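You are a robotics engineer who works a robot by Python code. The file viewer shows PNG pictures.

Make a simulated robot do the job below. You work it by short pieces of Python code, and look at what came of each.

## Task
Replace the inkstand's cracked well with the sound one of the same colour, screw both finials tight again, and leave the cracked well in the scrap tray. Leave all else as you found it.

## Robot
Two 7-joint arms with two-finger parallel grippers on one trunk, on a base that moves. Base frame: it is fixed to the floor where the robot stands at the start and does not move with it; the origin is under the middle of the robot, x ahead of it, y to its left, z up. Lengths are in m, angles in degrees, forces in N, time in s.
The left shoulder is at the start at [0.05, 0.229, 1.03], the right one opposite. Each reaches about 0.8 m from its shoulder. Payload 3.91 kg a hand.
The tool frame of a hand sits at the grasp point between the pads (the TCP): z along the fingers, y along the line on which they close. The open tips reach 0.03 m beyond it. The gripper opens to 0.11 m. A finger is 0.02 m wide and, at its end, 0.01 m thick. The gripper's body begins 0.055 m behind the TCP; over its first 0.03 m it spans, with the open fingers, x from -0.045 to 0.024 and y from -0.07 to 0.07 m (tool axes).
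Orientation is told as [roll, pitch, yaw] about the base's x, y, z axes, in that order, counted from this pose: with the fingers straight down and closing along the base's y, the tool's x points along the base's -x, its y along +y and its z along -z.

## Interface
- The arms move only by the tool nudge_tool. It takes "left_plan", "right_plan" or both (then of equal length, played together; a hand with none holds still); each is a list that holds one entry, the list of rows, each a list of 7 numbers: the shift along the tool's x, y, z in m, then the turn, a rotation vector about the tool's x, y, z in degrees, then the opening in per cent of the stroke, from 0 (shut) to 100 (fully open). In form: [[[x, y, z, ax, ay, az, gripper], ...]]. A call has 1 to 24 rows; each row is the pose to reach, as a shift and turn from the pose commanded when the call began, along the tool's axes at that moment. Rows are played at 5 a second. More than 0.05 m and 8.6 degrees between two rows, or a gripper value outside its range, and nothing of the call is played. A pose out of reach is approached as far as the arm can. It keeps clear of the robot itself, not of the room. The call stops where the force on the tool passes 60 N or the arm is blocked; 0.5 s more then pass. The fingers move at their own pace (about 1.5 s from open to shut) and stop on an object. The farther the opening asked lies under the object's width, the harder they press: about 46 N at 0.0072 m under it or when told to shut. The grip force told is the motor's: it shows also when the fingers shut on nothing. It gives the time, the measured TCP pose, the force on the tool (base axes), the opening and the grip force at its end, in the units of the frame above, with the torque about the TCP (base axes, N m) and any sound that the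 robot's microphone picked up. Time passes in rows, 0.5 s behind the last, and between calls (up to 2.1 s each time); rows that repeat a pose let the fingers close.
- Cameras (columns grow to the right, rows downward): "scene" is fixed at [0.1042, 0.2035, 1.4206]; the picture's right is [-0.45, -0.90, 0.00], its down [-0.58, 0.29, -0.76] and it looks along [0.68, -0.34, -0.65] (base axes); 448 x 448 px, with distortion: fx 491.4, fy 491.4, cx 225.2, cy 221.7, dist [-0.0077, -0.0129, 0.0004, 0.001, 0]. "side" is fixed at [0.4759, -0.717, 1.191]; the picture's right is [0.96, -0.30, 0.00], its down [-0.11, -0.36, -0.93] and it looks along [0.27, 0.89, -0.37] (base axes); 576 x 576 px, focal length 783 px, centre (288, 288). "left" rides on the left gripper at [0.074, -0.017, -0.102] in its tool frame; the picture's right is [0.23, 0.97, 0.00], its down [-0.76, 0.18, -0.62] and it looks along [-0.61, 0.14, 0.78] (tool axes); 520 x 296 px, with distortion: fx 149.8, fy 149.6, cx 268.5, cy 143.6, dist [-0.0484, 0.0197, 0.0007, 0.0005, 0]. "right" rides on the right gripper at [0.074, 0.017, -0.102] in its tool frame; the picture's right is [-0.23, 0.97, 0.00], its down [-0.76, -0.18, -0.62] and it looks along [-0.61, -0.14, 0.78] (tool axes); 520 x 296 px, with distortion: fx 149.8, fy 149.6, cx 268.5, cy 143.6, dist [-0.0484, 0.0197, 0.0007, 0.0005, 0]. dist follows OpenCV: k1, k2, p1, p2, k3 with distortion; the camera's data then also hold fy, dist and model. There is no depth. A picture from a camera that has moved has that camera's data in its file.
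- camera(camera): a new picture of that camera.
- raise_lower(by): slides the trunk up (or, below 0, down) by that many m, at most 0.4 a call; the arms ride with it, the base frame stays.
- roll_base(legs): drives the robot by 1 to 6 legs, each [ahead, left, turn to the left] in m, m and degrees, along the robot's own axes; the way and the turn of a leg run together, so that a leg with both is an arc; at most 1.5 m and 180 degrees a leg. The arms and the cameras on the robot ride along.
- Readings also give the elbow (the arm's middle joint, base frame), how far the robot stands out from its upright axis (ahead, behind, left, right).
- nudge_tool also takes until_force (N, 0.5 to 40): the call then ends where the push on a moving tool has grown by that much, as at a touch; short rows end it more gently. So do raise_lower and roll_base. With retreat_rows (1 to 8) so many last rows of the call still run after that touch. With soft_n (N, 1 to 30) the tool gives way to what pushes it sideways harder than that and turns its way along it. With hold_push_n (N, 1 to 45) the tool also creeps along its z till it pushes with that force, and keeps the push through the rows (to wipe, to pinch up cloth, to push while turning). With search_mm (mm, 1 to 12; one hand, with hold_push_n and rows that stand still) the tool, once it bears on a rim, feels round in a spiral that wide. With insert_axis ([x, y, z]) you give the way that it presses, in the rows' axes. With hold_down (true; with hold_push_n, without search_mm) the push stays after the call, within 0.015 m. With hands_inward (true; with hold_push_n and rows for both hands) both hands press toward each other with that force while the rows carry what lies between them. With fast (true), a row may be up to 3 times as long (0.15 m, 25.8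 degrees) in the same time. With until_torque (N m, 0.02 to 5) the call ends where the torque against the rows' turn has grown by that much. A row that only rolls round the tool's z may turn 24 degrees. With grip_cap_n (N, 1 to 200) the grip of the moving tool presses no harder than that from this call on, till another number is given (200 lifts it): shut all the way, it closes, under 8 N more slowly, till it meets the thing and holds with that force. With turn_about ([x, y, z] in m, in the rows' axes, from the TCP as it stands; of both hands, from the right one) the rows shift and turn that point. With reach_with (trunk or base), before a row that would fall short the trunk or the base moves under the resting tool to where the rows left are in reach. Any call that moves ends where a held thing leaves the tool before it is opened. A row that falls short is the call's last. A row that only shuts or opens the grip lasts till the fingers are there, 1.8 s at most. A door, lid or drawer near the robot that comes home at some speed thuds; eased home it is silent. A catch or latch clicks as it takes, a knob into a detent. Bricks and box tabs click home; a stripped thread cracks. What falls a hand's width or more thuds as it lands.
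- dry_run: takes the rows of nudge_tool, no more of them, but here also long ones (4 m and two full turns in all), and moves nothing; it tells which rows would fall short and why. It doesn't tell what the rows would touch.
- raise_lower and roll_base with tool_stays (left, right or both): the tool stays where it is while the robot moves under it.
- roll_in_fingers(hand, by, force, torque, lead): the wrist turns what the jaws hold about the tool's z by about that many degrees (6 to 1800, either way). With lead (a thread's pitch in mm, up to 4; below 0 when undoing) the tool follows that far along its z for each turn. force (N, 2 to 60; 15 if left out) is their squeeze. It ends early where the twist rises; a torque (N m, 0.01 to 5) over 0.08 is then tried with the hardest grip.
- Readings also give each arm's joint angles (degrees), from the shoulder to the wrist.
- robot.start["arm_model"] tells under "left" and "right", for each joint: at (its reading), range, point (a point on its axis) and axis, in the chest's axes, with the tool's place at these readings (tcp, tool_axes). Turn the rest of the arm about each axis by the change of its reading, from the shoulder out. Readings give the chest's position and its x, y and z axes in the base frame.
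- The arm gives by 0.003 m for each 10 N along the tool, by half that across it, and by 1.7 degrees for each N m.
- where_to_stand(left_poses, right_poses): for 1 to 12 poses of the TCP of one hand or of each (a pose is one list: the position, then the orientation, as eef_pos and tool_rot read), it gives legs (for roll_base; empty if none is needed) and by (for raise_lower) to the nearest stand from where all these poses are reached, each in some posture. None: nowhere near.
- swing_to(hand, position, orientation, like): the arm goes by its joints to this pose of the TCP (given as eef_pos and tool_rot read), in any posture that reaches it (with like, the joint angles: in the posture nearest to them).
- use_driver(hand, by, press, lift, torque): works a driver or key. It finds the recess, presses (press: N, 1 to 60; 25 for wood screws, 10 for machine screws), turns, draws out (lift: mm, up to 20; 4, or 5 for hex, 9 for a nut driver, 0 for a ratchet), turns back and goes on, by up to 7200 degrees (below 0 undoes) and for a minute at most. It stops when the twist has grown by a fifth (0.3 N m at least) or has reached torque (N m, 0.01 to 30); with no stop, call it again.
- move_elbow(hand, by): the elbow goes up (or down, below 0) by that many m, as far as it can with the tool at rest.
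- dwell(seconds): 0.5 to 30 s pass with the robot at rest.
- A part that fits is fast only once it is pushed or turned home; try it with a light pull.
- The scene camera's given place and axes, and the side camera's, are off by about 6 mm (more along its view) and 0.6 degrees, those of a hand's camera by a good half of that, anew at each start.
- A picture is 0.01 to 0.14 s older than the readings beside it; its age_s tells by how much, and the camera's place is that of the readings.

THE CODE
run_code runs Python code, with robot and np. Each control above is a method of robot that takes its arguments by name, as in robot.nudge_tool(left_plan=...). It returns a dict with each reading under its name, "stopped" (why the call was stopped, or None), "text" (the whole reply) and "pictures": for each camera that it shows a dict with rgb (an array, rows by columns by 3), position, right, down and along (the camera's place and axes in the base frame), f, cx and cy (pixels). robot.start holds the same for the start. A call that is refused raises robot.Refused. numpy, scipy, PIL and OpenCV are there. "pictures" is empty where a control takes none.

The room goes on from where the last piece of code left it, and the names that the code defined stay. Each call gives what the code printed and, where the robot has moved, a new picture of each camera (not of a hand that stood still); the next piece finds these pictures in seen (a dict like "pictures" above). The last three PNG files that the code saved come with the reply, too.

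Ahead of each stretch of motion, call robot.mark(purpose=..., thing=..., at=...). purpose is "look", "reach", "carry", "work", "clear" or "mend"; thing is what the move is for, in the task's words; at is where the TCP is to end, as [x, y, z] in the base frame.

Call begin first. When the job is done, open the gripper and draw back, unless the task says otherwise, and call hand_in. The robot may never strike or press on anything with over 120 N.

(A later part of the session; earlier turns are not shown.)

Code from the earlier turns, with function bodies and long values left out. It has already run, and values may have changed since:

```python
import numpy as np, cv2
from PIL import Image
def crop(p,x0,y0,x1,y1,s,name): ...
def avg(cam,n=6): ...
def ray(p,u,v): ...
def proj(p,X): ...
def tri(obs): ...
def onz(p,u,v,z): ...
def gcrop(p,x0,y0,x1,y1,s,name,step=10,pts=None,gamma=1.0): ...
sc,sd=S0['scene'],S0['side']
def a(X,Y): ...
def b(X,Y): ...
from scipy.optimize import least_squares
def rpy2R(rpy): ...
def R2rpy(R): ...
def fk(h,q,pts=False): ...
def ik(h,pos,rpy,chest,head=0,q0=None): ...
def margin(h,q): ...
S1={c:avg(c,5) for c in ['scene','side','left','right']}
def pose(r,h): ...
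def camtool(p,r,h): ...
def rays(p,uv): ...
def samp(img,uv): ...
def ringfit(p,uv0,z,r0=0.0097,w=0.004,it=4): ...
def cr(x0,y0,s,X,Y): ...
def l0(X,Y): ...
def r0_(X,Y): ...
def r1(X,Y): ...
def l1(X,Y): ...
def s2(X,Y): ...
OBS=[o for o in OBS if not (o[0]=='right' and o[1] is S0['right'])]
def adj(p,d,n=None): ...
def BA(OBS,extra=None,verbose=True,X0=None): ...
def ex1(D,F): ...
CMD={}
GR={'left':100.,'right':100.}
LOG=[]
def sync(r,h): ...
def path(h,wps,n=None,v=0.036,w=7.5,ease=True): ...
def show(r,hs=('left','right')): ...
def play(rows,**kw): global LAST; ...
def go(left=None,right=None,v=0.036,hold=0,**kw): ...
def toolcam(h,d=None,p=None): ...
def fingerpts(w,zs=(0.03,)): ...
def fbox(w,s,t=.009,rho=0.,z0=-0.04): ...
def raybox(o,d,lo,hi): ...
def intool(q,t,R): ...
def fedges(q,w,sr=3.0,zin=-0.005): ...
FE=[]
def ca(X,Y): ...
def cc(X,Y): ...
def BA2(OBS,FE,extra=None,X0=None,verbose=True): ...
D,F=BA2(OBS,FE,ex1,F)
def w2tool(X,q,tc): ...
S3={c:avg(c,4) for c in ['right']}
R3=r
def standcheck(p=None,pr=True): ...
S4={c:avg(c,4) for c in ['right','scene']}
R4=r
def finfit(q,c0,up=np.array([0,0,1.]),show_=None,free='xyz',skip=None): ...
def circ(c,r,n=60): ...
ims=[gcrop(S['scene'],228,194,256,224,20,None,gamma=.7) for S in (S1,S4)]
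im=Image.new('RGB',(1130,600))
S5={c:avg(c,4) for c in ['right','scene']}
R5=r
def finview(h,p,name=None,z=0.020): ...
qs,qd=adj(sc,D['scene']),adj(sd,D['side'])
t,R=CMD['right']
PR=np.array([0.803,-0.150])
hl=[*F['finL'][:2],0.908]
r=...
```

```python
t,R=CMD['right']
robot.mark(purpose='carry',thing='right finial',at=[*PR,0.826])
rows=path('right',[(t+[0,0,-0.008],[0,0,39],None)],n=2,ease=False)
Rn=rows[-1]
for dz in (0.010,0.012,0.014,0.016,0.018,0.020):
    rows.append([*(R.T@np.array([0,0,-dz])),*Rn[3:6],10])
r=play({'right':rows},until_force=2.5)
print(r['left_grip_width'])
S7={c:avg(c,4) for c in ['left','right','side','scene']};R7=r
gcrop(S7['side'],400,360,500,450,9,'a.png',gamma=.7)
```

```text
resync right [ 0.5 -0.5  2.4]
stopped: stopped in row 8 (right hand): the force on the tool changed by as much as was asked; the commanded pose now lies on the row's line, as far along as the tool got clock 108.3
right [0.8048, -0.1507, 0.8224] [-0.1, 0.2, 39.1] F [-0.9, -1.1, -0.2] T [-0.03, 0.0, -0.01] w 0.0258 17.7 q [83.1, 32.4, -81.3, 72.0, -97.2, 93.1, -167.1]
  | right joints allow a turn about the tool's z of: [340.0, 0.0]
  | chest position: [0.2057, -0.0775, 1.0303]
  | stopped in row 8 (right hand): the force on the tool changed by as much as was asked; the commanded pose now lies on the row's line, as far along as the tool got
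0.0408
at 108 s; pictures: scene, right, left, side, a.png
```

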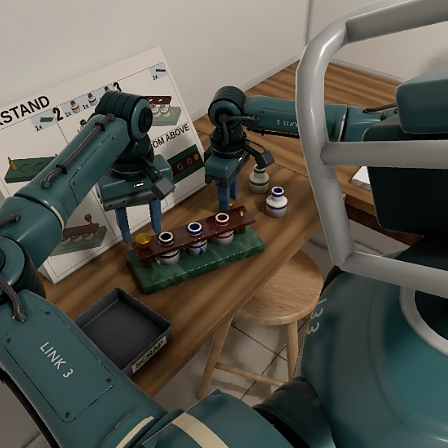

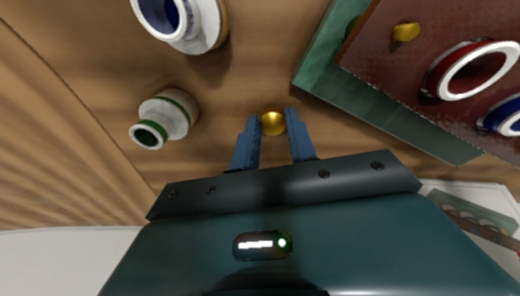

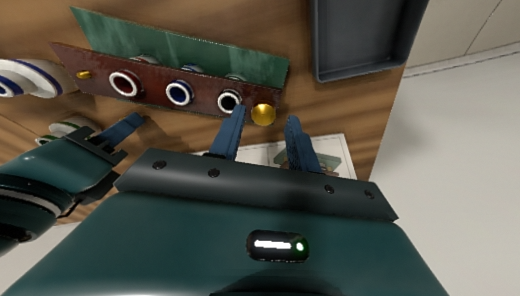

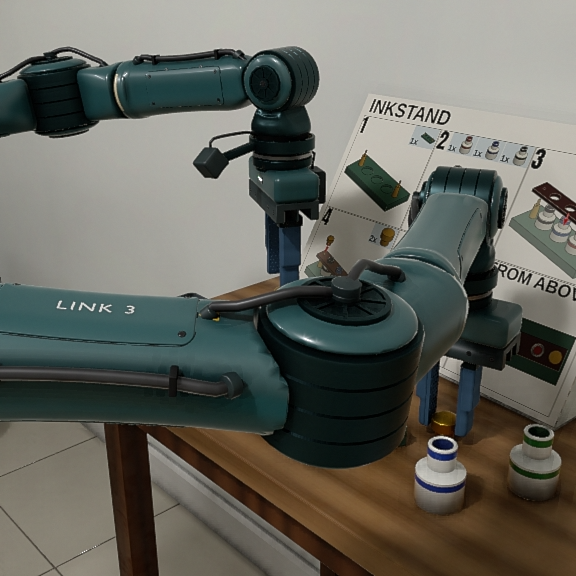

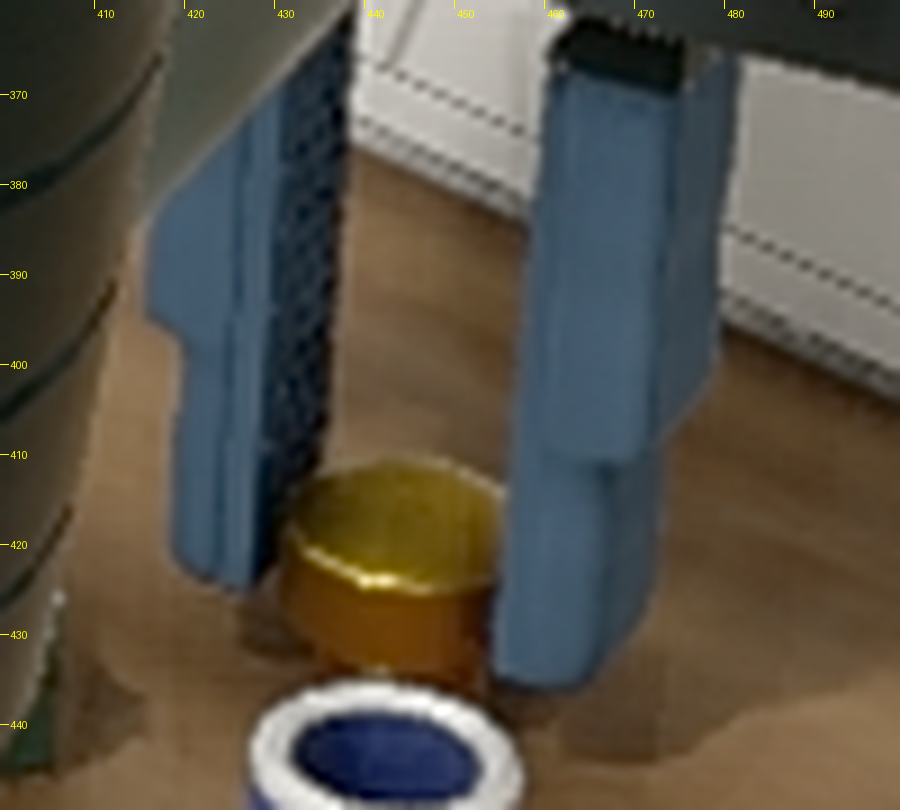

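```python
p=S7['left'];q=adj(p,D['left'])
e=fedges(toolcam('left',D['left'],p),0.0400);FE.append(('left',p,'left',None,0.0400,e))
t,R=pose(R7,'left');e2=fedges(intool(adj(S7['scene'],D['scene']),t,R),.04,sr=2.5,zin=-.02);FE.append(('scene',S7['scene'],'left',(t,R),.04,e2))
for f in ['black','blue','red']:
    u0=proj(q,F[f])[0];u,r0,er=ringfit(q,u0,F[f][2]);print(f,u0.round(2),u.round(2),round(r0,4),round(er,5));OBS.append(('left',p,f,u,.3 if f!='black' else .5))
pts=np.vstack([e[:,1:],proj(q,np.array(list(F.values()))),proj(q,circ(F['finL']-[0,0,.002],.013,30))])
gcrop(p,205,45,335,175,8,'a.png',pts=pts,gamma=.7)
gcrop(p,30,0,200,120,6,'b.png',pts=pts,gamma=.7)
finview('right',S7['right'],'c.png')
```

```text
black [227.87 103.03] [228.01 102.85] 0.0107 0.00028
blue [177.32  93.96] [177.19  93.87] 0.0107 0.00012
red [123.12  84.15] [122.72  84.25] 0.0106 0.00011
at 108 s; pictures: a.png, b.png, c.png
```

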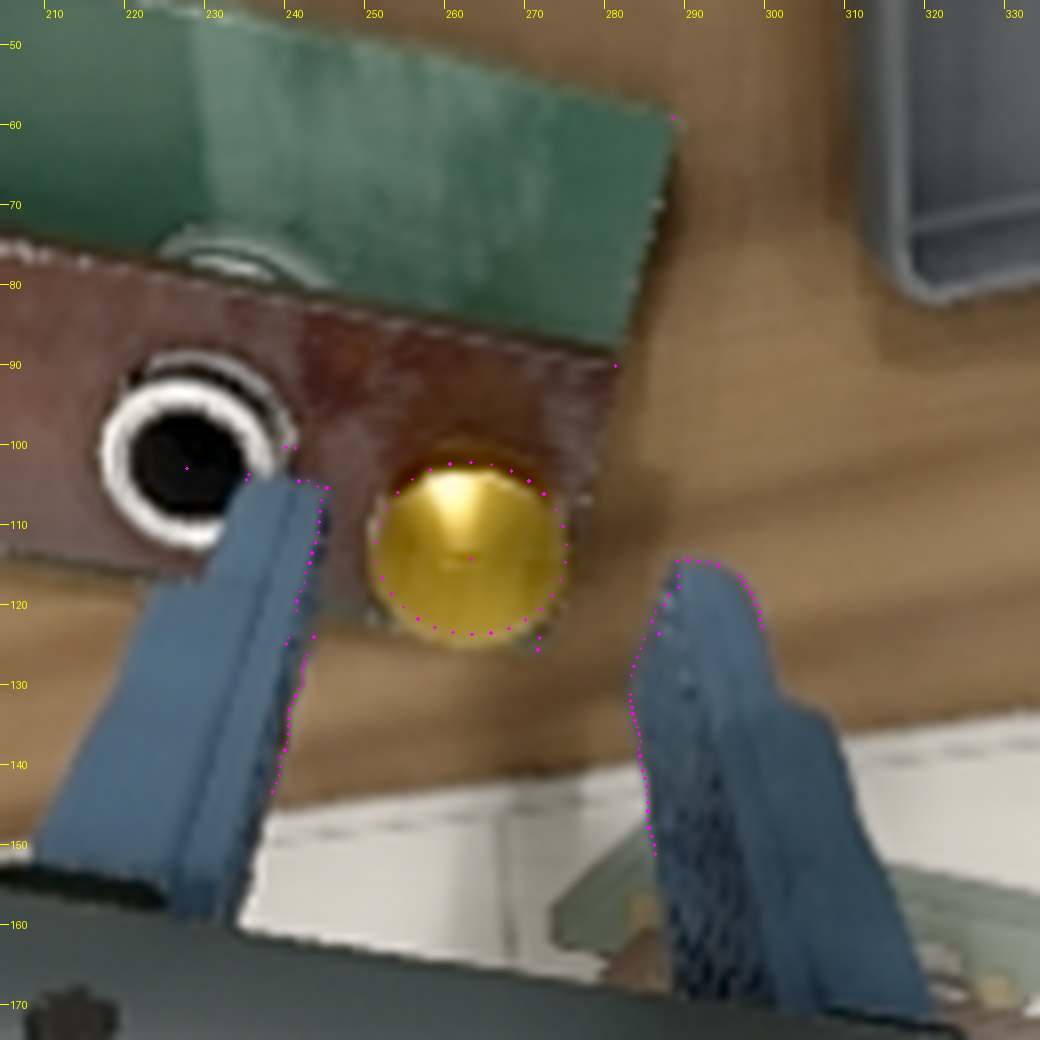

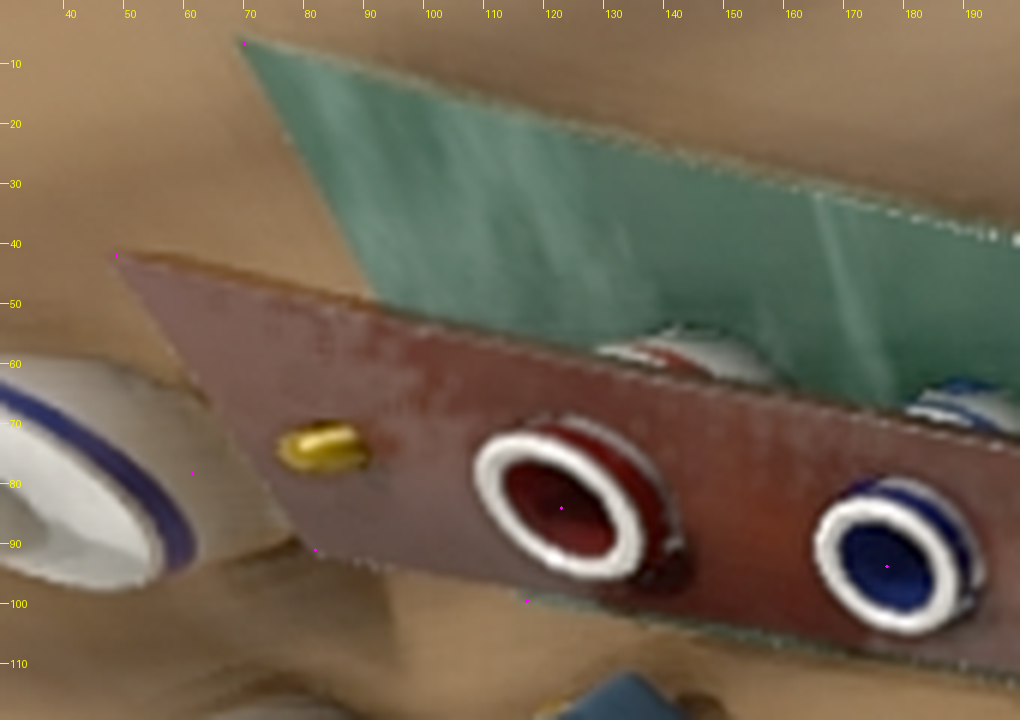

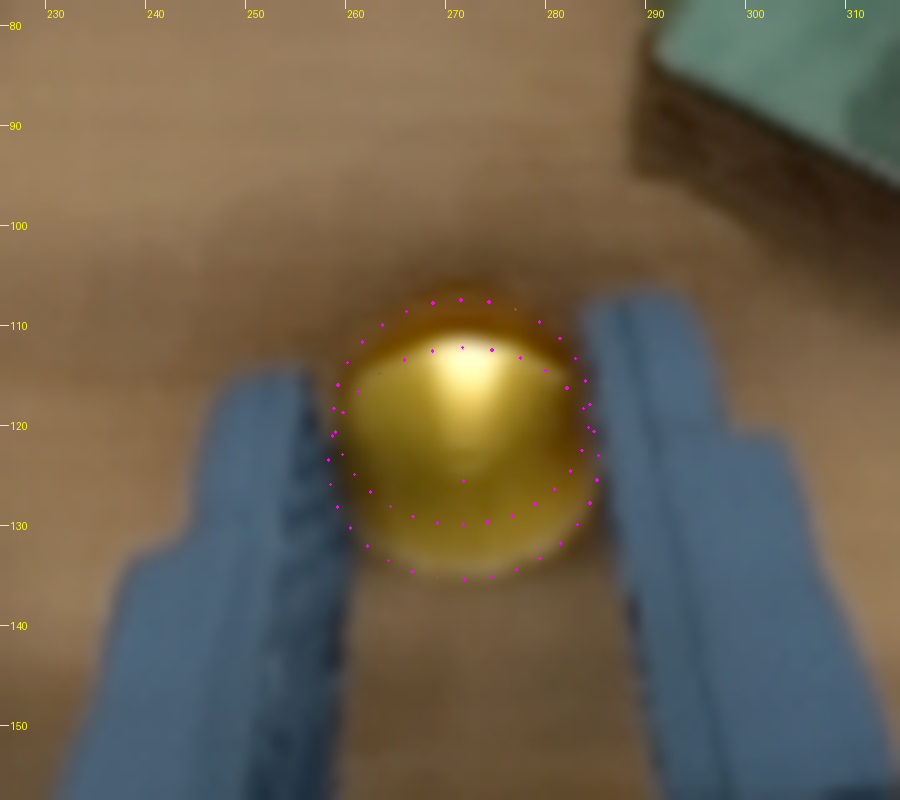

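```python
def la(X,Y): return cr(205,45,8,X,Y)
def lb(X,Y): return cr(30,0,6,X,Y)
for f,uv,s in [('finL',la(468,562),.4),('baseFL',la(680,118),.7),('yokeFL',la(614,362),.7),('baseFR',lb(236,38),.7),('yokeFR',lb(113,256),.7)]: OBS.append(('left',p,f,np.array(uv),s))
D,F=BA2(OBS,FE,ex1,F)
q=adj(p,D['left'],BA2.N[id(p)]);tc=toolcam('left',D['left'])
oL=w2tool(F['finL'],q,tc);print('finL in tool',oL.round(4),CMD['left'][0],R7['left_eef_pos'])
gcrop(S7['right'],330,0,520,140,6,'a.png',gamma=.7,pts=proj(adj(S7['right'],D['right']),np.array([[*F['finR'][:2],z] for z in (.8408,.845,.85,.855)])))
```

```text
scene [-2.4 -2.8 -7. ] [-0.5   0.16  0.2 ]
side [-0.5 -2.2 -7.6] [-0.   -0.23  0.36]
left [ 3.1  2.8 -0.8] [ 0.03 -0.19  0.29]
right [-2.5  1.1 -2.6] [-0.37 -0.16 -0.03]
baseBL [0.7578 0.0822 0.8013] [1.4 1.  0.7]
baseBR [ 0.7626 -0.1525  0.8013] [0.9 1.  0.7]
baseFL [0.6583 0.0802 0.8013] [0.6 0.6 0.7]
baseFR [ 0.6637 -0.1547  0.8013] [0.5 0.5 0.7]
black [0.7094 0.0186 0.8517] [0.4 0.4 0.5]
blue [ 0.7104 -0.0364  0.8517] [0.4 0.3 0.5]
finL [0.708  0.0592 0.8654] [0.5 0.5 0.6]
finR [ 0.7121 -0.1314  0.8653] [0.6 0.5 0.6]
red [ 0.7115 -0.0914  0.8517] [0.4 0.4 0.5]
spB [ 0.7537 -0.2353  0.8356] [0.6 0.5 0.6]
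spG [ 0.8395 -0.2432  0.8357] [0.7 0.6 0.7]
yokeBL [0.7313 0.0751 0.8421] [0.8 0.8 0.7]
yokeBR [ 0.7352 -0.148   0.842 ] [0.8 1.  0.7]
yokeFL [0.6854 0.075  0.8419] [0.5 0.6 0.6]
yokeFR [ 0.6905 -0.1483  0.8419] [0.5 0.6 0.6]
rms 0.56 fe 0.68 shape [0.01   0.0012 0.0015]
noise [[-0.0, -0.0, 0.1], [0.4, 0.2, -0.2], [-0.6, -0.3, -0.0], [0.2, -0.0, 0.2], [0.3, 0.2, 0.5], [0.0, -0.1, -0.0]] [[-0.0, 0.0, -0.0], [0.0, -0.0, 0.0], [-0.0, 0.0, -0.0], [0.5, 0.6, 0.1], [-0.4, -0.4, -0.2], [0.1, 0.2, 0.2], [0.2, -0.6, -0.1], [-0.4, -0.3, -0.0], [0.4, -0.3, -0.1], [-0.6, -0.0, -1.0], [0.1, 0.1, 0.3], [0.0, -0.0, 0.0], [-0.5, 0.9, -0.7]]
finL in tool [-0.0021 -0.0023  0.0411] [0.70818364 0.05964918 0.908     ] [0.7069, 0.0594, 0.9069]
at 108 s; pictures: a.png
```

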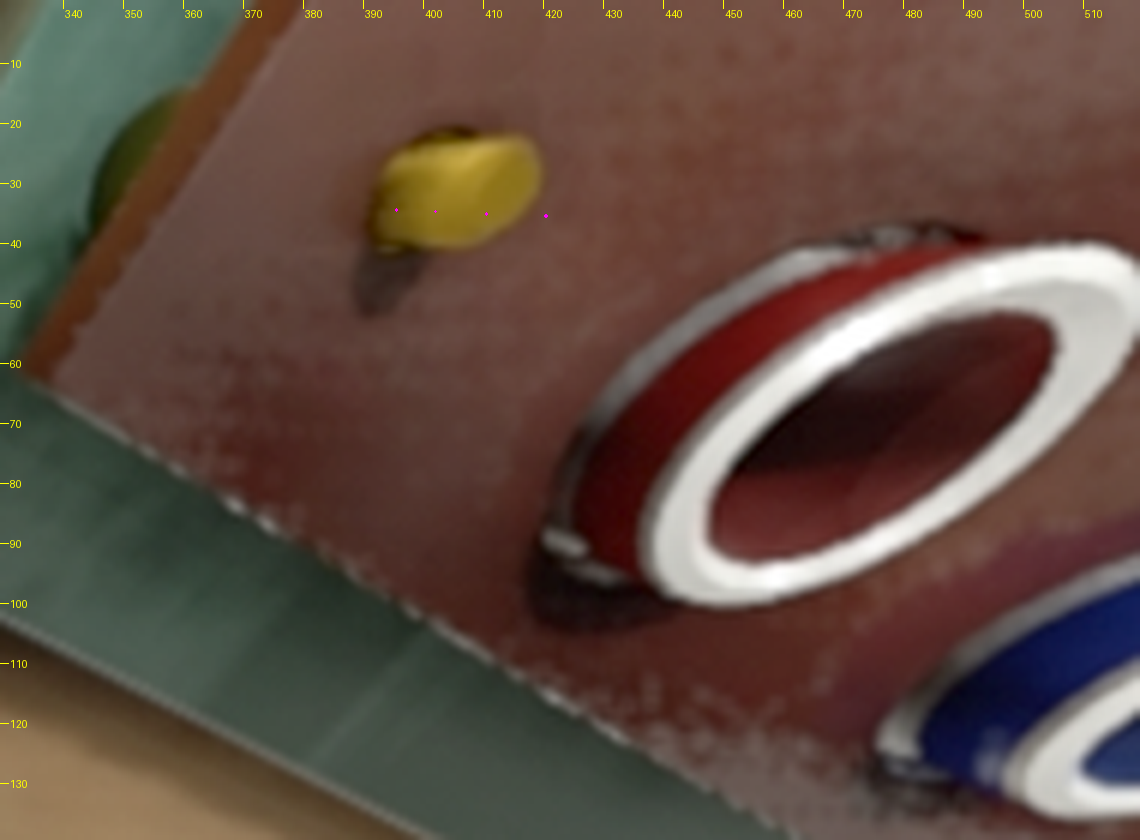

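```python
PUT_R=pose(R7,'right');PUT_R_cam=S7['right']
t,R=CMD['left'];tg=t+R@np.array([oL[0],oL[1],oL[2]-0.018])
GR['right']=23.
robot.mark(purpose='clear',thing='right finial',at=[0.795,-0.20,0.915])
r=play({'right':[[0,0,0,0,0,0,38]]},grip_cap_n=200)
tr=CMD['right'][0]
rowsR=path('right',[(tr+[0,0,0.03],None,38),([0.80,-0.165,0.895],None,38),([0.79,-0.205,0.92],30,38)],n=7)
rowsL=path('left',[(t+R@np.array([oL[0],oL[1],0.008]),None,33),(tg,None,31)],n=7)
robot.mark(purpose='reach',thing='left finial',at=tg.tolist())
r=play({'left':rowsL,'right':rowsR},grip_cap_n=200)
r=play({'left':[[0,0,0,0,0,0,14]]})
S8={c:avg(c,4) for c in ['left','right','side','scene']};R8=r;_=standcheck(S8['scene'])
finview('left',S8['left'],'a.png')
gcrop(S8['side'],400,360,500,450,9,'b.png',gamma=.7)
```

```text
dev right [0. 0. 0.]
stopped: None clock 109.1
right [0.8048, -0.1507, 0.8224] [-0.1, 0.2, 39.1] F [0.7, 0.6, -0.8] T [0.02, 0.01, -0.02] w 0.0424 0.0 q [83.1, 32.4, -81.3, 72.0, -97.2, 93.1, -167.1]
  | right joints allow a turn about the tool's z of: [340.0, 0.0]
  | chest position: [0.2058, -0.0775, 1.0303]
dev left [-1.6  1.6 -2.6]
dev right [-2.1  0.9  1. ]
stopped: None clock 111.1
left [0.7087, 0.0589, 0.8823] [0.2, 0.2, -0.1] F [-0.6, 0.4, 0.0] T [0.0, 0.0, 0.03] w 0.0349 0.1 q [93.1, 11.3, -86.6, 72.0, 91.7, -95.0, 47.8]
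right [0.7879, -0.2041, 0.921] [-0.2, -0.2, 29.9] F [0.6, 0.2, 0.5] T [-0.02, 0.03, 0.0] w 0.0424 0.0 q [91.3, 41.5, -77.0, 79.9, -91.7, 103.7, -158.5]
  | left joints allow a turn about the tool's z of: [220.0, -120.0]
  | right joints allow a turn about the tool's z of: [330.0, -10.0]
  | chest position: [0.2058, -0.0775, 1.0303]
dev left [-1.6  1.2 -2.6]
stopped: None clock 111.7
left [0.7087, 0.0585, 0.8823] [0.1, 0.2, -0.1] F [-0.2, -1.9, -0.2] T [-0.04, -0.02, -0.02] w 0.0257 46.5 q [93.1, 11.3, -86.6, 72.1, 91.7, -94.9, 47.9]
  | left joints allow a turn about the tool's z of: [220.0, -120.0]
  | chest position: [0.2058, -0.0776, 1.0303]
black [ 0.1 -0.1  0. ] 0.16
blue [-0. -0.  0.] 0.18
red [-0.1 -0.1  0. ] 0.18
at 112 s; pictures: scene, right, left, side, a.png, b.png
```

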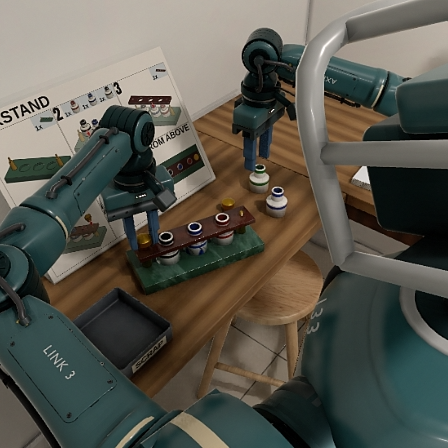

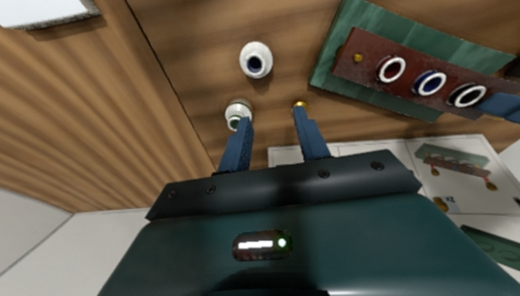

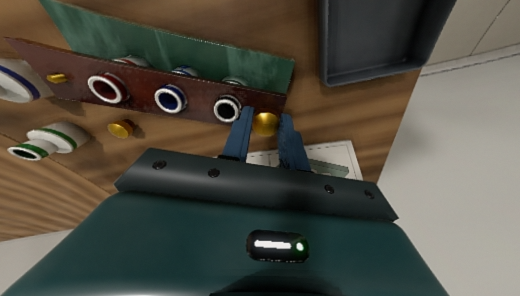

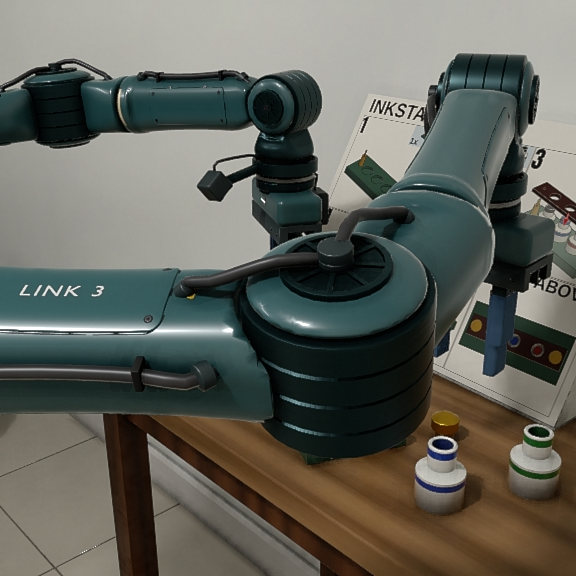

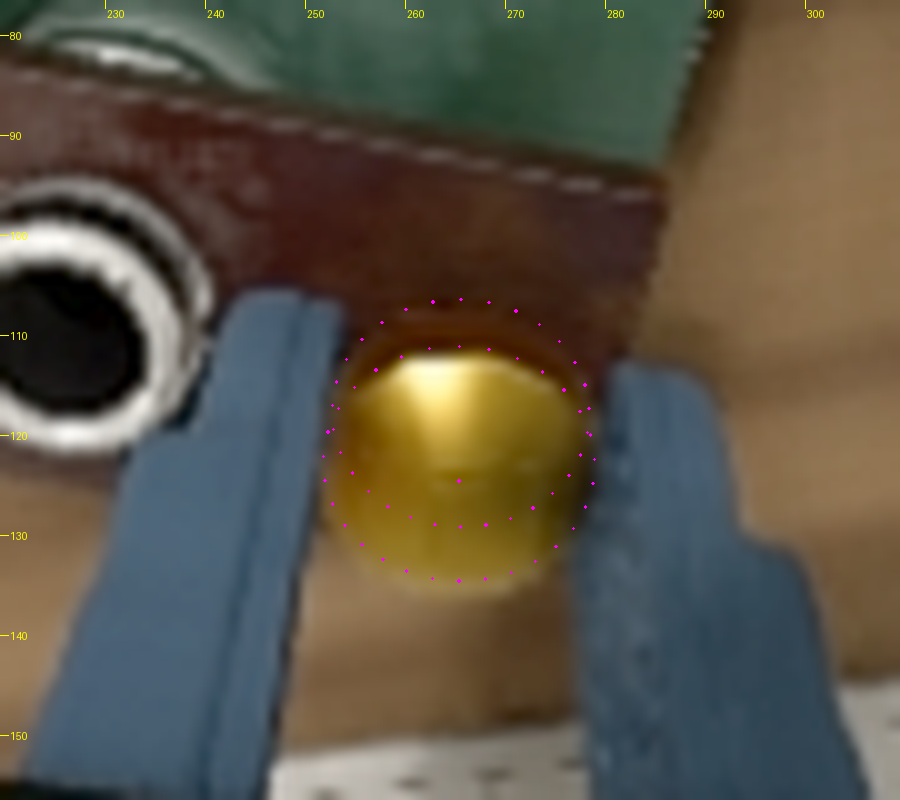

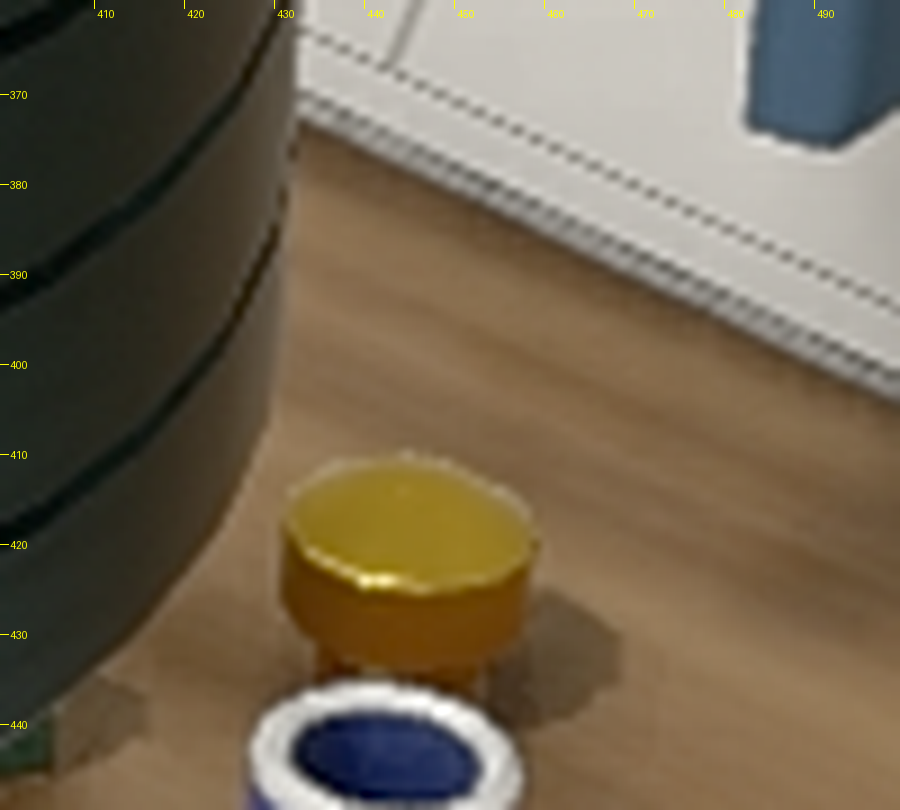

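```python
robot.mark(purpose='work',thing='left finial',at=CMD['left'][0].tolist())
r=play({'left':[[0,0,0,0,0,-a_,14] for a_ in (1.5,3)]},until_torque=0.8)
_=standcheck()
```

```text
dev left [-1.6  1.2 -2.6]
stopped: None clock 113.0
left [0.7087, 0.0585, 0.8823] [0.1, 0.3, 2.9] F [1.0, -0.3, -2.3] T [-0.02, -0.08, -0.02] w 0.0257 46.0 q [93.0, 11.3, -86.5, 72.1, 91.6, -95.0, 50.9]
  | left joints allow a turn about the tool's z of: [220.0, -120.0]
  | chest position: [0.206, -0.0774, 1.0303]
black [ 0.  -0.1  0. ] 0.16
blue [-0. -0.  0.] 0.18
red [-0.2 -0.1  0. ] 0.19
at 113 s; pictures: scene, left, side
```

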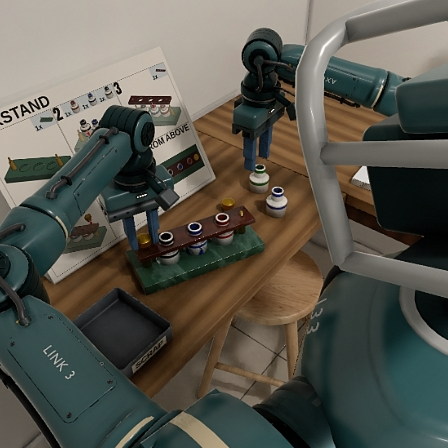

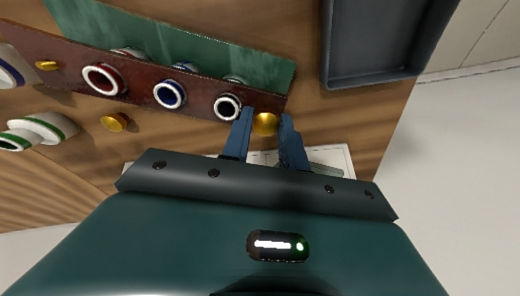

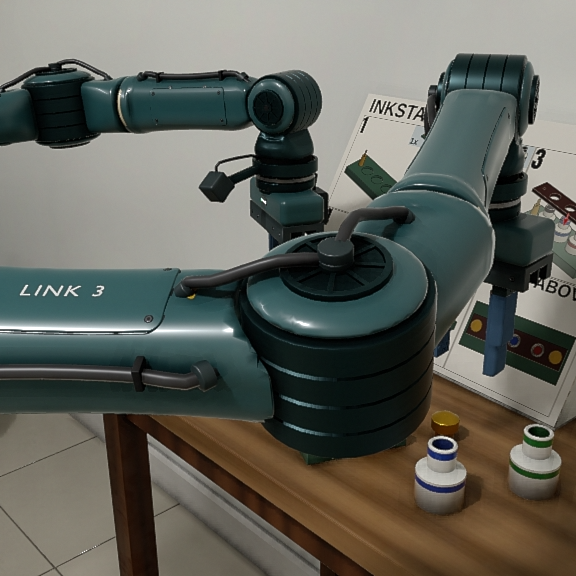

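```python
robot.mark(purpose='work',thing='left finial',at=[0.7085,0.0585,0.889])
r=robot.roll_in_fingers(hand='left',by=-1800,force=15,lead=-1.0)
LAST=r;LOG.append(r);show(r,['left']);_=standcheck()
S9={c:avg(c,4) for c in ['left','scene']};R9=r
finview('left',S9['left'],'a.png')
```

```text
stopped: None clock 184.7
left [0.7093, 0.0577, 0.8868] [0.9, 0.2, 103.7] F [-0.1, -0.7, 0.1] T [-0.01, 0.01, 0.01] w 0.0412 0.1 q [74.5, 4.5, -55.1, 71.2, 63.2, -115.1, 146.6]
  | chest position: [0.2058, -0.0775, 1.0306]
  | fingers rolled: -1000.0
  | strokes: 7
black [ 0.1 -0.   0. ] 0.17
blue [-0. -0.  0.] 0.17
red [-0.1 -0.   0. ] 0.19
at 185 s; pictures: scene, left, side, a.png
```

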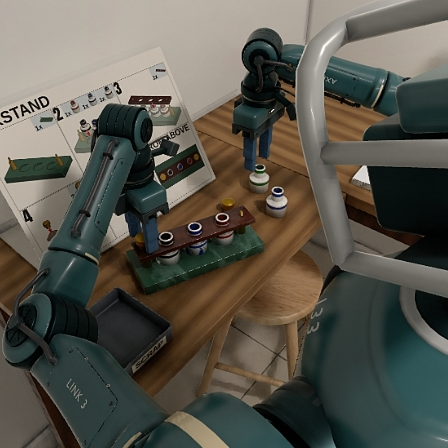

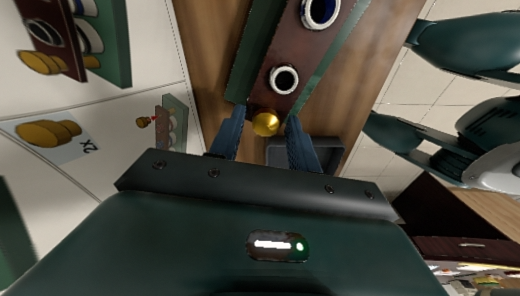

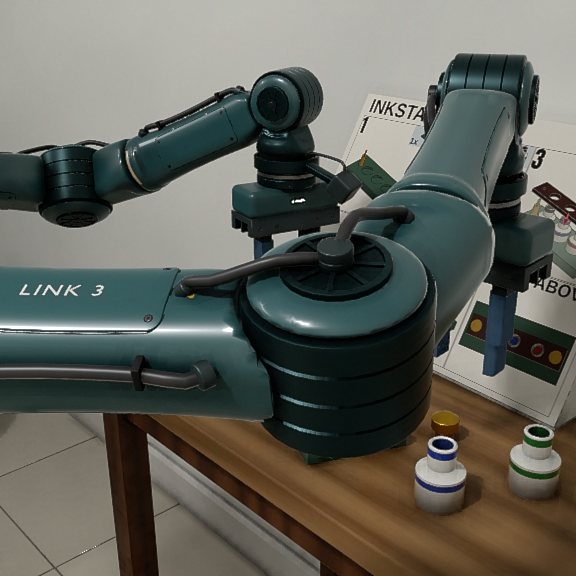

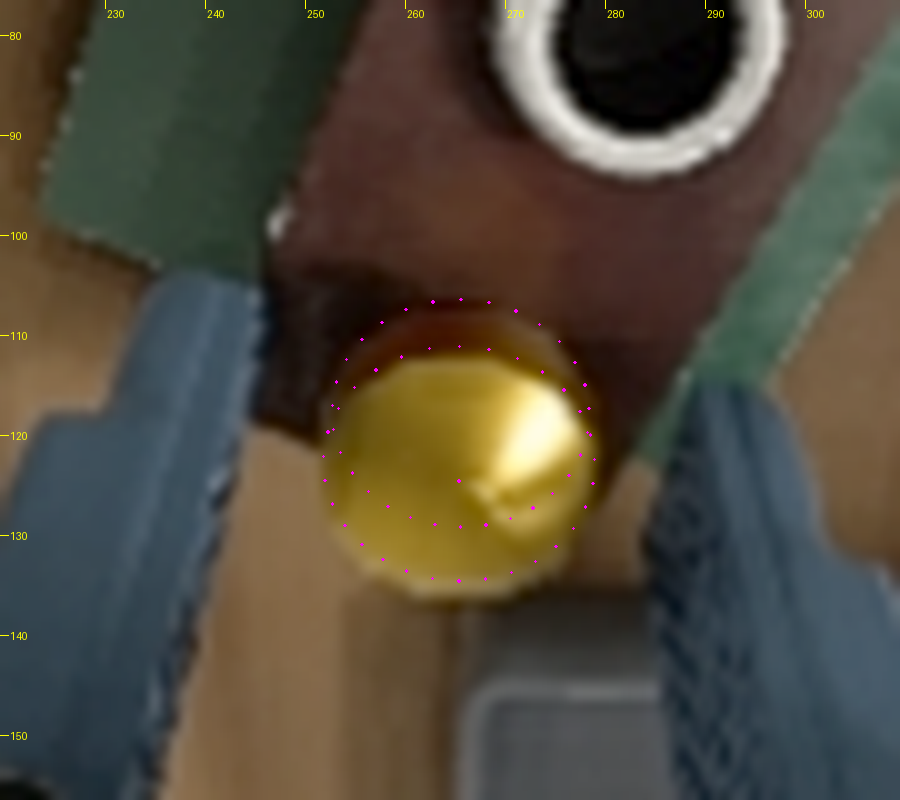

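```python
robot.mark(purpose='work',thing='left finial',at=[0.7085,0.0585,0.890])
r=robot.roll_in_fingers(hand='left',by=-1800,force=15,lead=-1.0)
LAST=r;LOG.append(r);show(r,['left']);_=standcheck()
S10={c:avg(c,4) for c in ['left','scene']};R10=r
finview('left',S10['left'],'a.png')
```

```text
stopped: it has come off its thread and is still held clock 201.9
left [0.7087, 0.059, 0.8904] [0.6, 0.3, 103.8] F [0.2, -0.5, -1.2] T [0.0, 0.0, 0.01] w 0.0265 13.4 q [77.6, 6.4, -59.7, 71.3, 68.3, -112.3, 148.1]
  | chest position: [0.2064, -0.0767, 1.0317]
  | fingers rolled: -180.0
  | strokes: 2
  | stopped: it has come off its thread and is still held
black [ 0.1 -0.1  0. ] 0.17
blue [-0. -0.  0.] 0.16
red [-0.1 -0.   0. ] 0.2
at 202 s; pictures: scene, left, side, a.png
```

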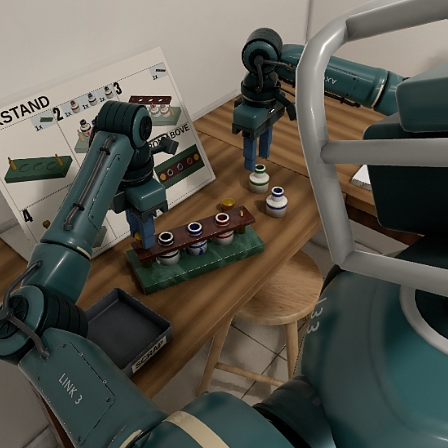

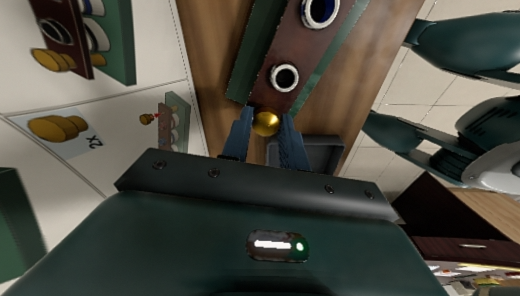

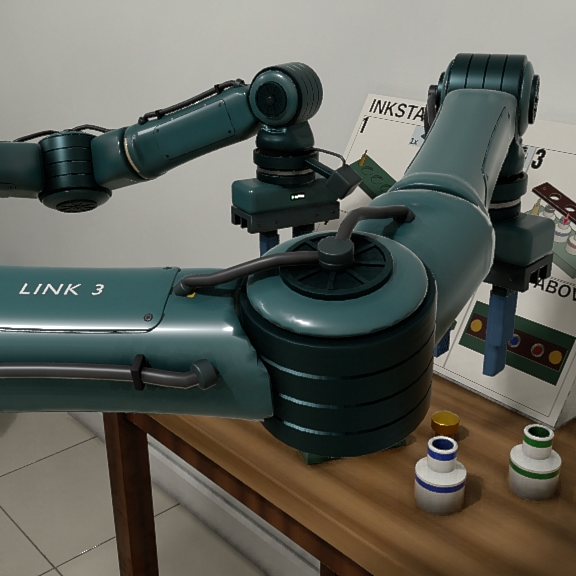

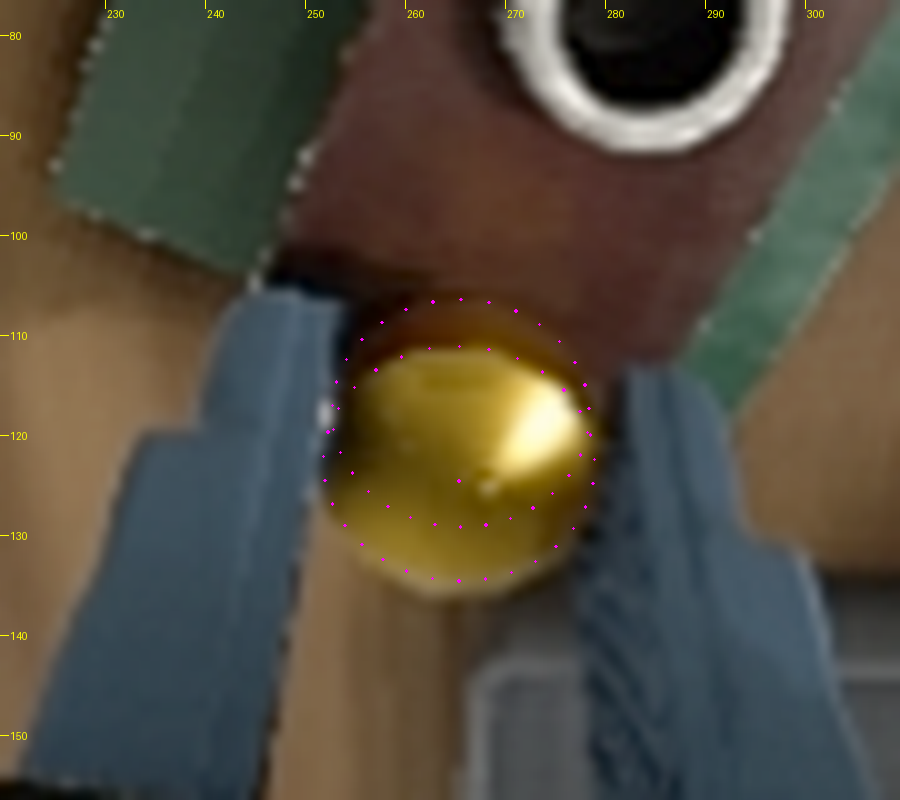

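```python
sync(R10,'left');GR['left']=10.;POSE_OFF_L=pose(R10,'left')
t,R=CMD['left'];PL=np.array([0.618,0.012])
wp=[(t+[0,0,0.018],None,None),(t+[-0.025,-0.012,0.028],100,None),([PL[0]+.012,PL[1]+.006,0.89],None,None),([*PL,0.86],92,None),([*PL,0.832],92,None)]
rows=path('left',wp,v=.03)
d=robot.dry_run(left_plan=[[list(map(float,x)) for x in rows]]);print(len(rows),d['text'])
print(ik('left',[*PL,.83],[0,0,92],np.array(R10['chest position']),13.1,R10['left_joint angles']))
```

```text
6 every row is in reach
(array([  66.69412991,    9.61505275,  -64.88527172,   95.50439168,
         67.46494828, -111.46103245,  155.31972086]), np.float64(0.0001056961974140847))
at 202 s; pictures: scene, side
```

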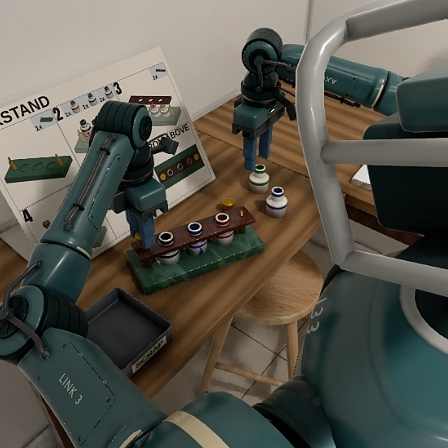

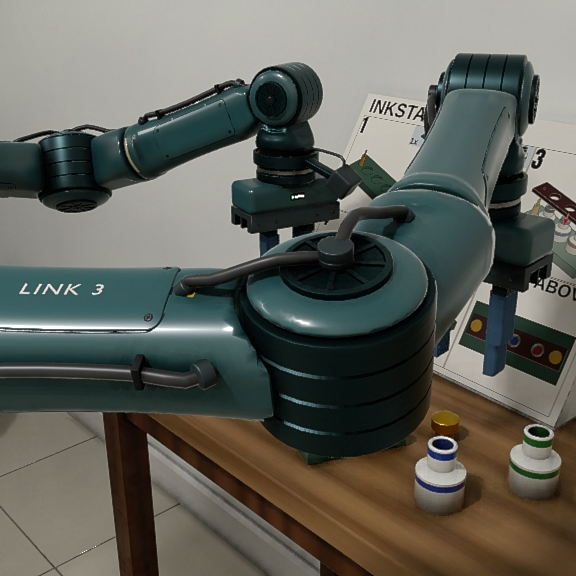

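```python
robot.mark(purpose='carry',thing='left finial',at=[*PL,0.822])
r=go(left=wp,v=.02,grip_cap_n=20)
t,R=CMD['left']
r=play({'left':[[0,0,dz,0,0,0,10] for dz in (.004,.007,.009,.011,.013,.015,.017,.019)]},until_force=2.5)
S11={c:avg(c,4) for c in ['left','scene']};R11=r
finview('left',S11['left'],'a.png')
```

```text
dev left [ 1.1  0.6 -0.2]
stopped: None clock 204.0
left [0.6191, 0.0126, 0.8318] [0.2, 0.1, 92.1] F [0.5, 0.4, -1.3] T [-0.02, 0.0, 0.0] w 0.0264 17.7 q [82.6, 14.3, -82.9, 95.4, 83.6, -95.9, 159.3]
  | left joints allow a turn about the tool's z of: [330.0, -10.0]
  | chest position: [0.2065, -0.0767, 1.0315]
resync left [-0.1  0.3  8. ]
stopped: stopped in row 7 (left hand): the force on the tool changed by as much as was asked; the commanded pose now lies on the row's line, as far along as the tool got clock 205.8
left [0.6179, 0.0123, 0.821] [0.2, 0.0, 92.1] F [0.5, 0.3, -0.8] T [0.0, -0.01, -0.01] w 0.0264 17.4 q [81.4, 14.3, -83.7, 95.5, 82.3, -95.0, 159.4]
  | left joints allow a turn about the tool's z of: [330.0, -10.0]
  | chest position: [0.2063, -0.0767, 1.0314]
  | stopped in row 7 (left hand): the force on the tool changed by as much as was asked; the commanded pose now lies on the row's line, as far along as the tool got
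at 206 s; pictures: scene, left, side, a.png
```

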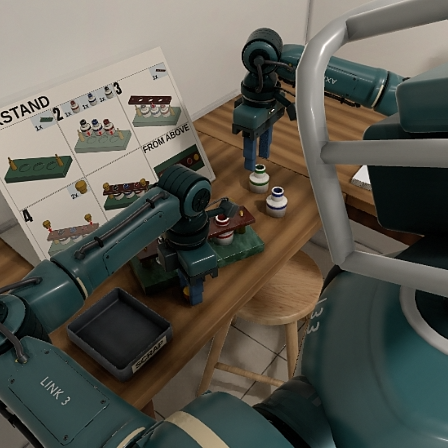

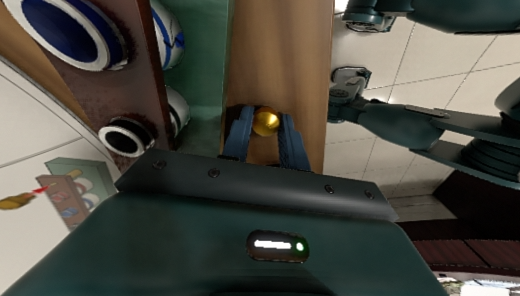

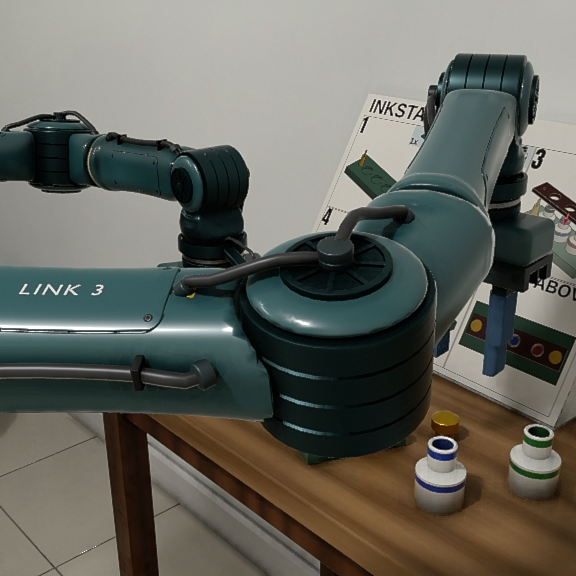

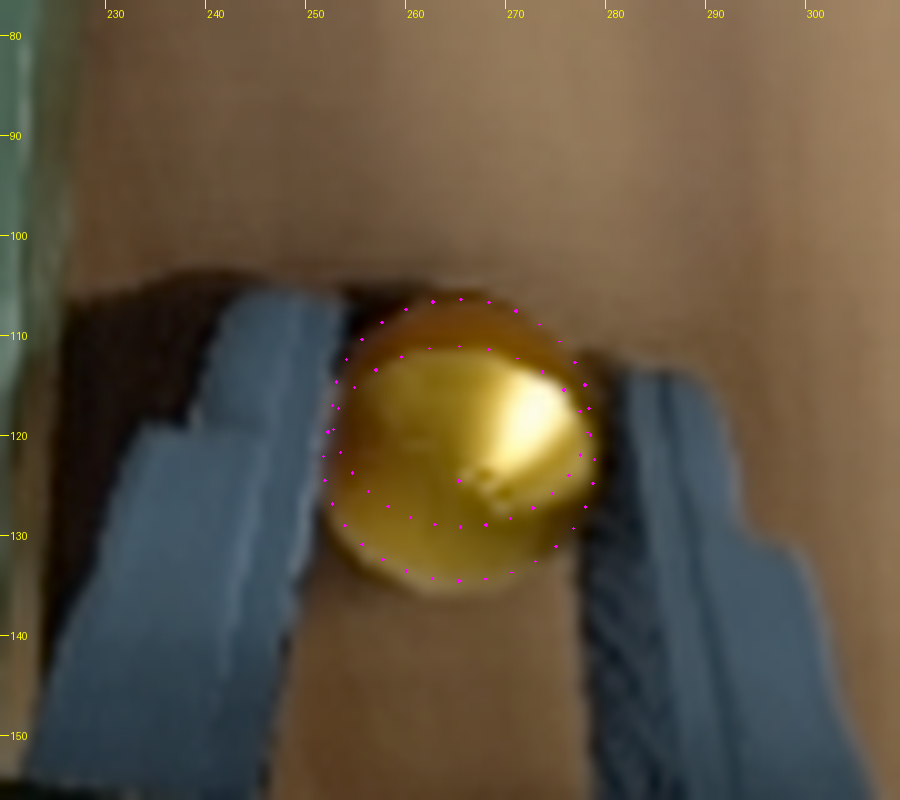

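```python
PUT_L=pose(R11,'left');GR['left']=24.
robot.mark(purpose='clear',thing='left finial',at=CMD['left'][0].tolist())
r=play({'left':[[0,0,0,0,0,0,37]]},grip_cap_n=200)
YC=(F['finL']+F['finR'])/2;YAW=np.degrees(np.arctan2(*(F['finL']-F['finR'])[[1,0]]));print(YC,YAW)
t,R=CMD['left']
robot.mark(purpose='reach',thing='yoke',at=[*YC[:2],0.89])
r=go(left=[(t+[0,0,0.03],None,37),(t+[0.008,-0.004,0.07],None,42),([0.665,-0.014,0.908],None,52),([YC[0]-.004,YC[1]+.002,0.902],YAW,57),([*YC[:2],0.89],YAW,57)],v=.03)
S12={c:avg(c,5) for c in ['left','right','scene']};R12=r
```

```text
dev left [ 0.  -0.1 -0.1]
stopped: None clock 206.4
left [0.6179, 0.0122, 0.8209] [0.2, 0.0, 92.1] F [0.4, -0.1, -0.4] T [0.03, 0.03, 0.02] w 0.0413 0.1 q [81.4, 14.3, -83.7, 95.5, 82.3, -95.0, 159.4]
  | left joints allow a turn about the tool's z of: [330.0, -10.0]
  | chest position: [0.2064, -0.0767, 1.0315]
[ 0.71005621 -0.03611524  0.86536968] 91.22094715631084
dev left [-0.5  0.9  1.3]
stopped: None clock 208.1
left [0.7096, -0.0352, 0.8913] [0.0, 0.0, 91.1] F [-0.6, -0.5, -0.2] T [0.03, -0.02, 0.02] w 0.0618 0.1 q [89.8, -3.8, -79.1, 62.0, 84.7, -99.4, 143.3]
  | left joints allow a turn about the tool's z of: [310.0, -30.0]
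  | chest position: [0.2063, -0.0766, 1.0315]
at 208 s; pictures: scene, left, side
```

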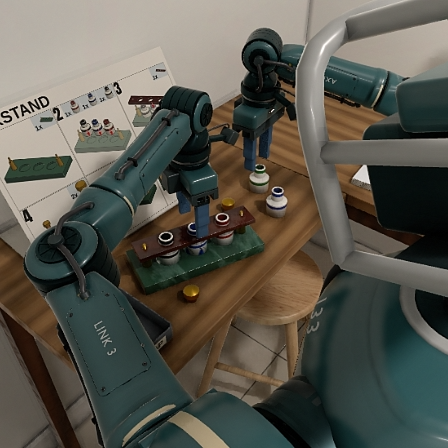

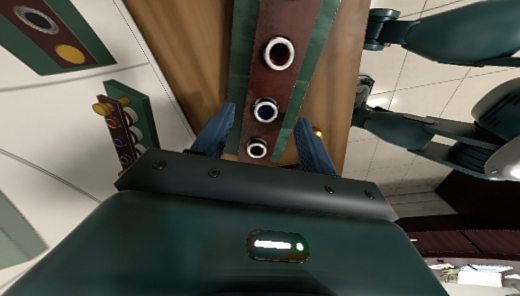

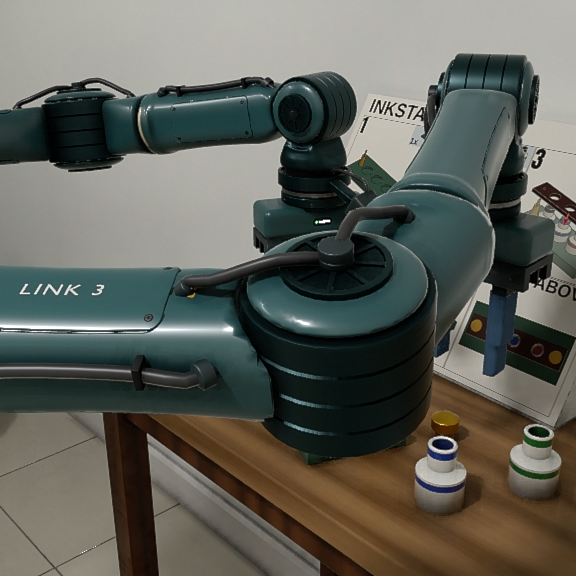

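```python
def rings(h,p,names=('black','blue','red'),Fx=None,pr=True):
    Fx=Fx or F;q=adj(p,D[h]);out={}
    for f in names:
        u0=proj(q,Fx[f])[0];u,r0,er=ringfit(q,u0,Fx[f][2]);out[f]=u
        if pr: print(f,u0.round(2),u.round(2),round(r0,4),round(er,5),((onz(q,*u,Fx[f][2])-Fx[f])*1000).round(1))
    return out
def locate(h,p,us,Fx=None):
    """tool pose in the model's world from ring pixels"""
    Fx=Fx or F
    def f(x):
        q=adj(p,D[h],np.r_[x[:3]*.001,x[3:]*.0015]);return np.r_[np.concatenate([(proj(q,Fx[k])[0]-u)/.2 for k,u in us.items()]),x]
    s=least_squares(f,np.zeros(6));x=s.x;q=adj(p,D[h],np.r_[x[:3]*.001,x[3:]*.0015]);tc=toolcam(h,D[h])
    A=np.stack([q['right'],q['down'],q['along']],1);B=np.stack([tc['right'],tc['down'],tc['along']],1)
    R=A@B.T;t=q['position']-R@tc['position'];print('tool',t.round(4),R2rpy(R).round(2),'res',(s.fun[:-6]*.2).round(2));return t,R,q
p=S12['left'];us=rings('left',p);t12,R12_,q=locate('left',p,us)
print('yoke centre in tool',(R12_.T@(np.r_[YC[:2],.842]-t12)).round(4))
tc=toolcam('left',D['left'],p);e=fedges(tc,.0618)
def line(a_,b_,n=30): return np.linspace(a_,b_,n)
pts=np.vstack([proj(q,line(F['yokeFL'],F['yokeFR'])),proj(q,line(F['yokeBL'],F['yokeBR'])),proj(tc,fingerpts(.0618))])
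gcrop(p,185,0,345,175,6.5,'a.png',pts=pts,gamma=.7)
gcrop(S12['scene'],120,170,290,310,6.5,'b.png',gamma=.7)
```

```text
black [257.39 150.19] [256.51 150.51] 0.0105 0.00014 [1.  0.8 0. ]
blue [266.69 111.63] [265.8  112.02] 0.0105 0.00017 [0.8 0.7 0. ]
red [280.79  53.75] [279.61  54.3 ] 0.0106 0.00015 [0.8 0.6 0. ]
tool [ 0.7099 -0.034   0.8912] [-1.000e-02  1.900e-01  9.114e+01] res [ 0.09 -0.01 -0.05  0.    0.01 -0.01]
yoke centre in tool [ 0.002  -0.0001  0.0492]
at 208 s; pictures: a.png, b.png
```

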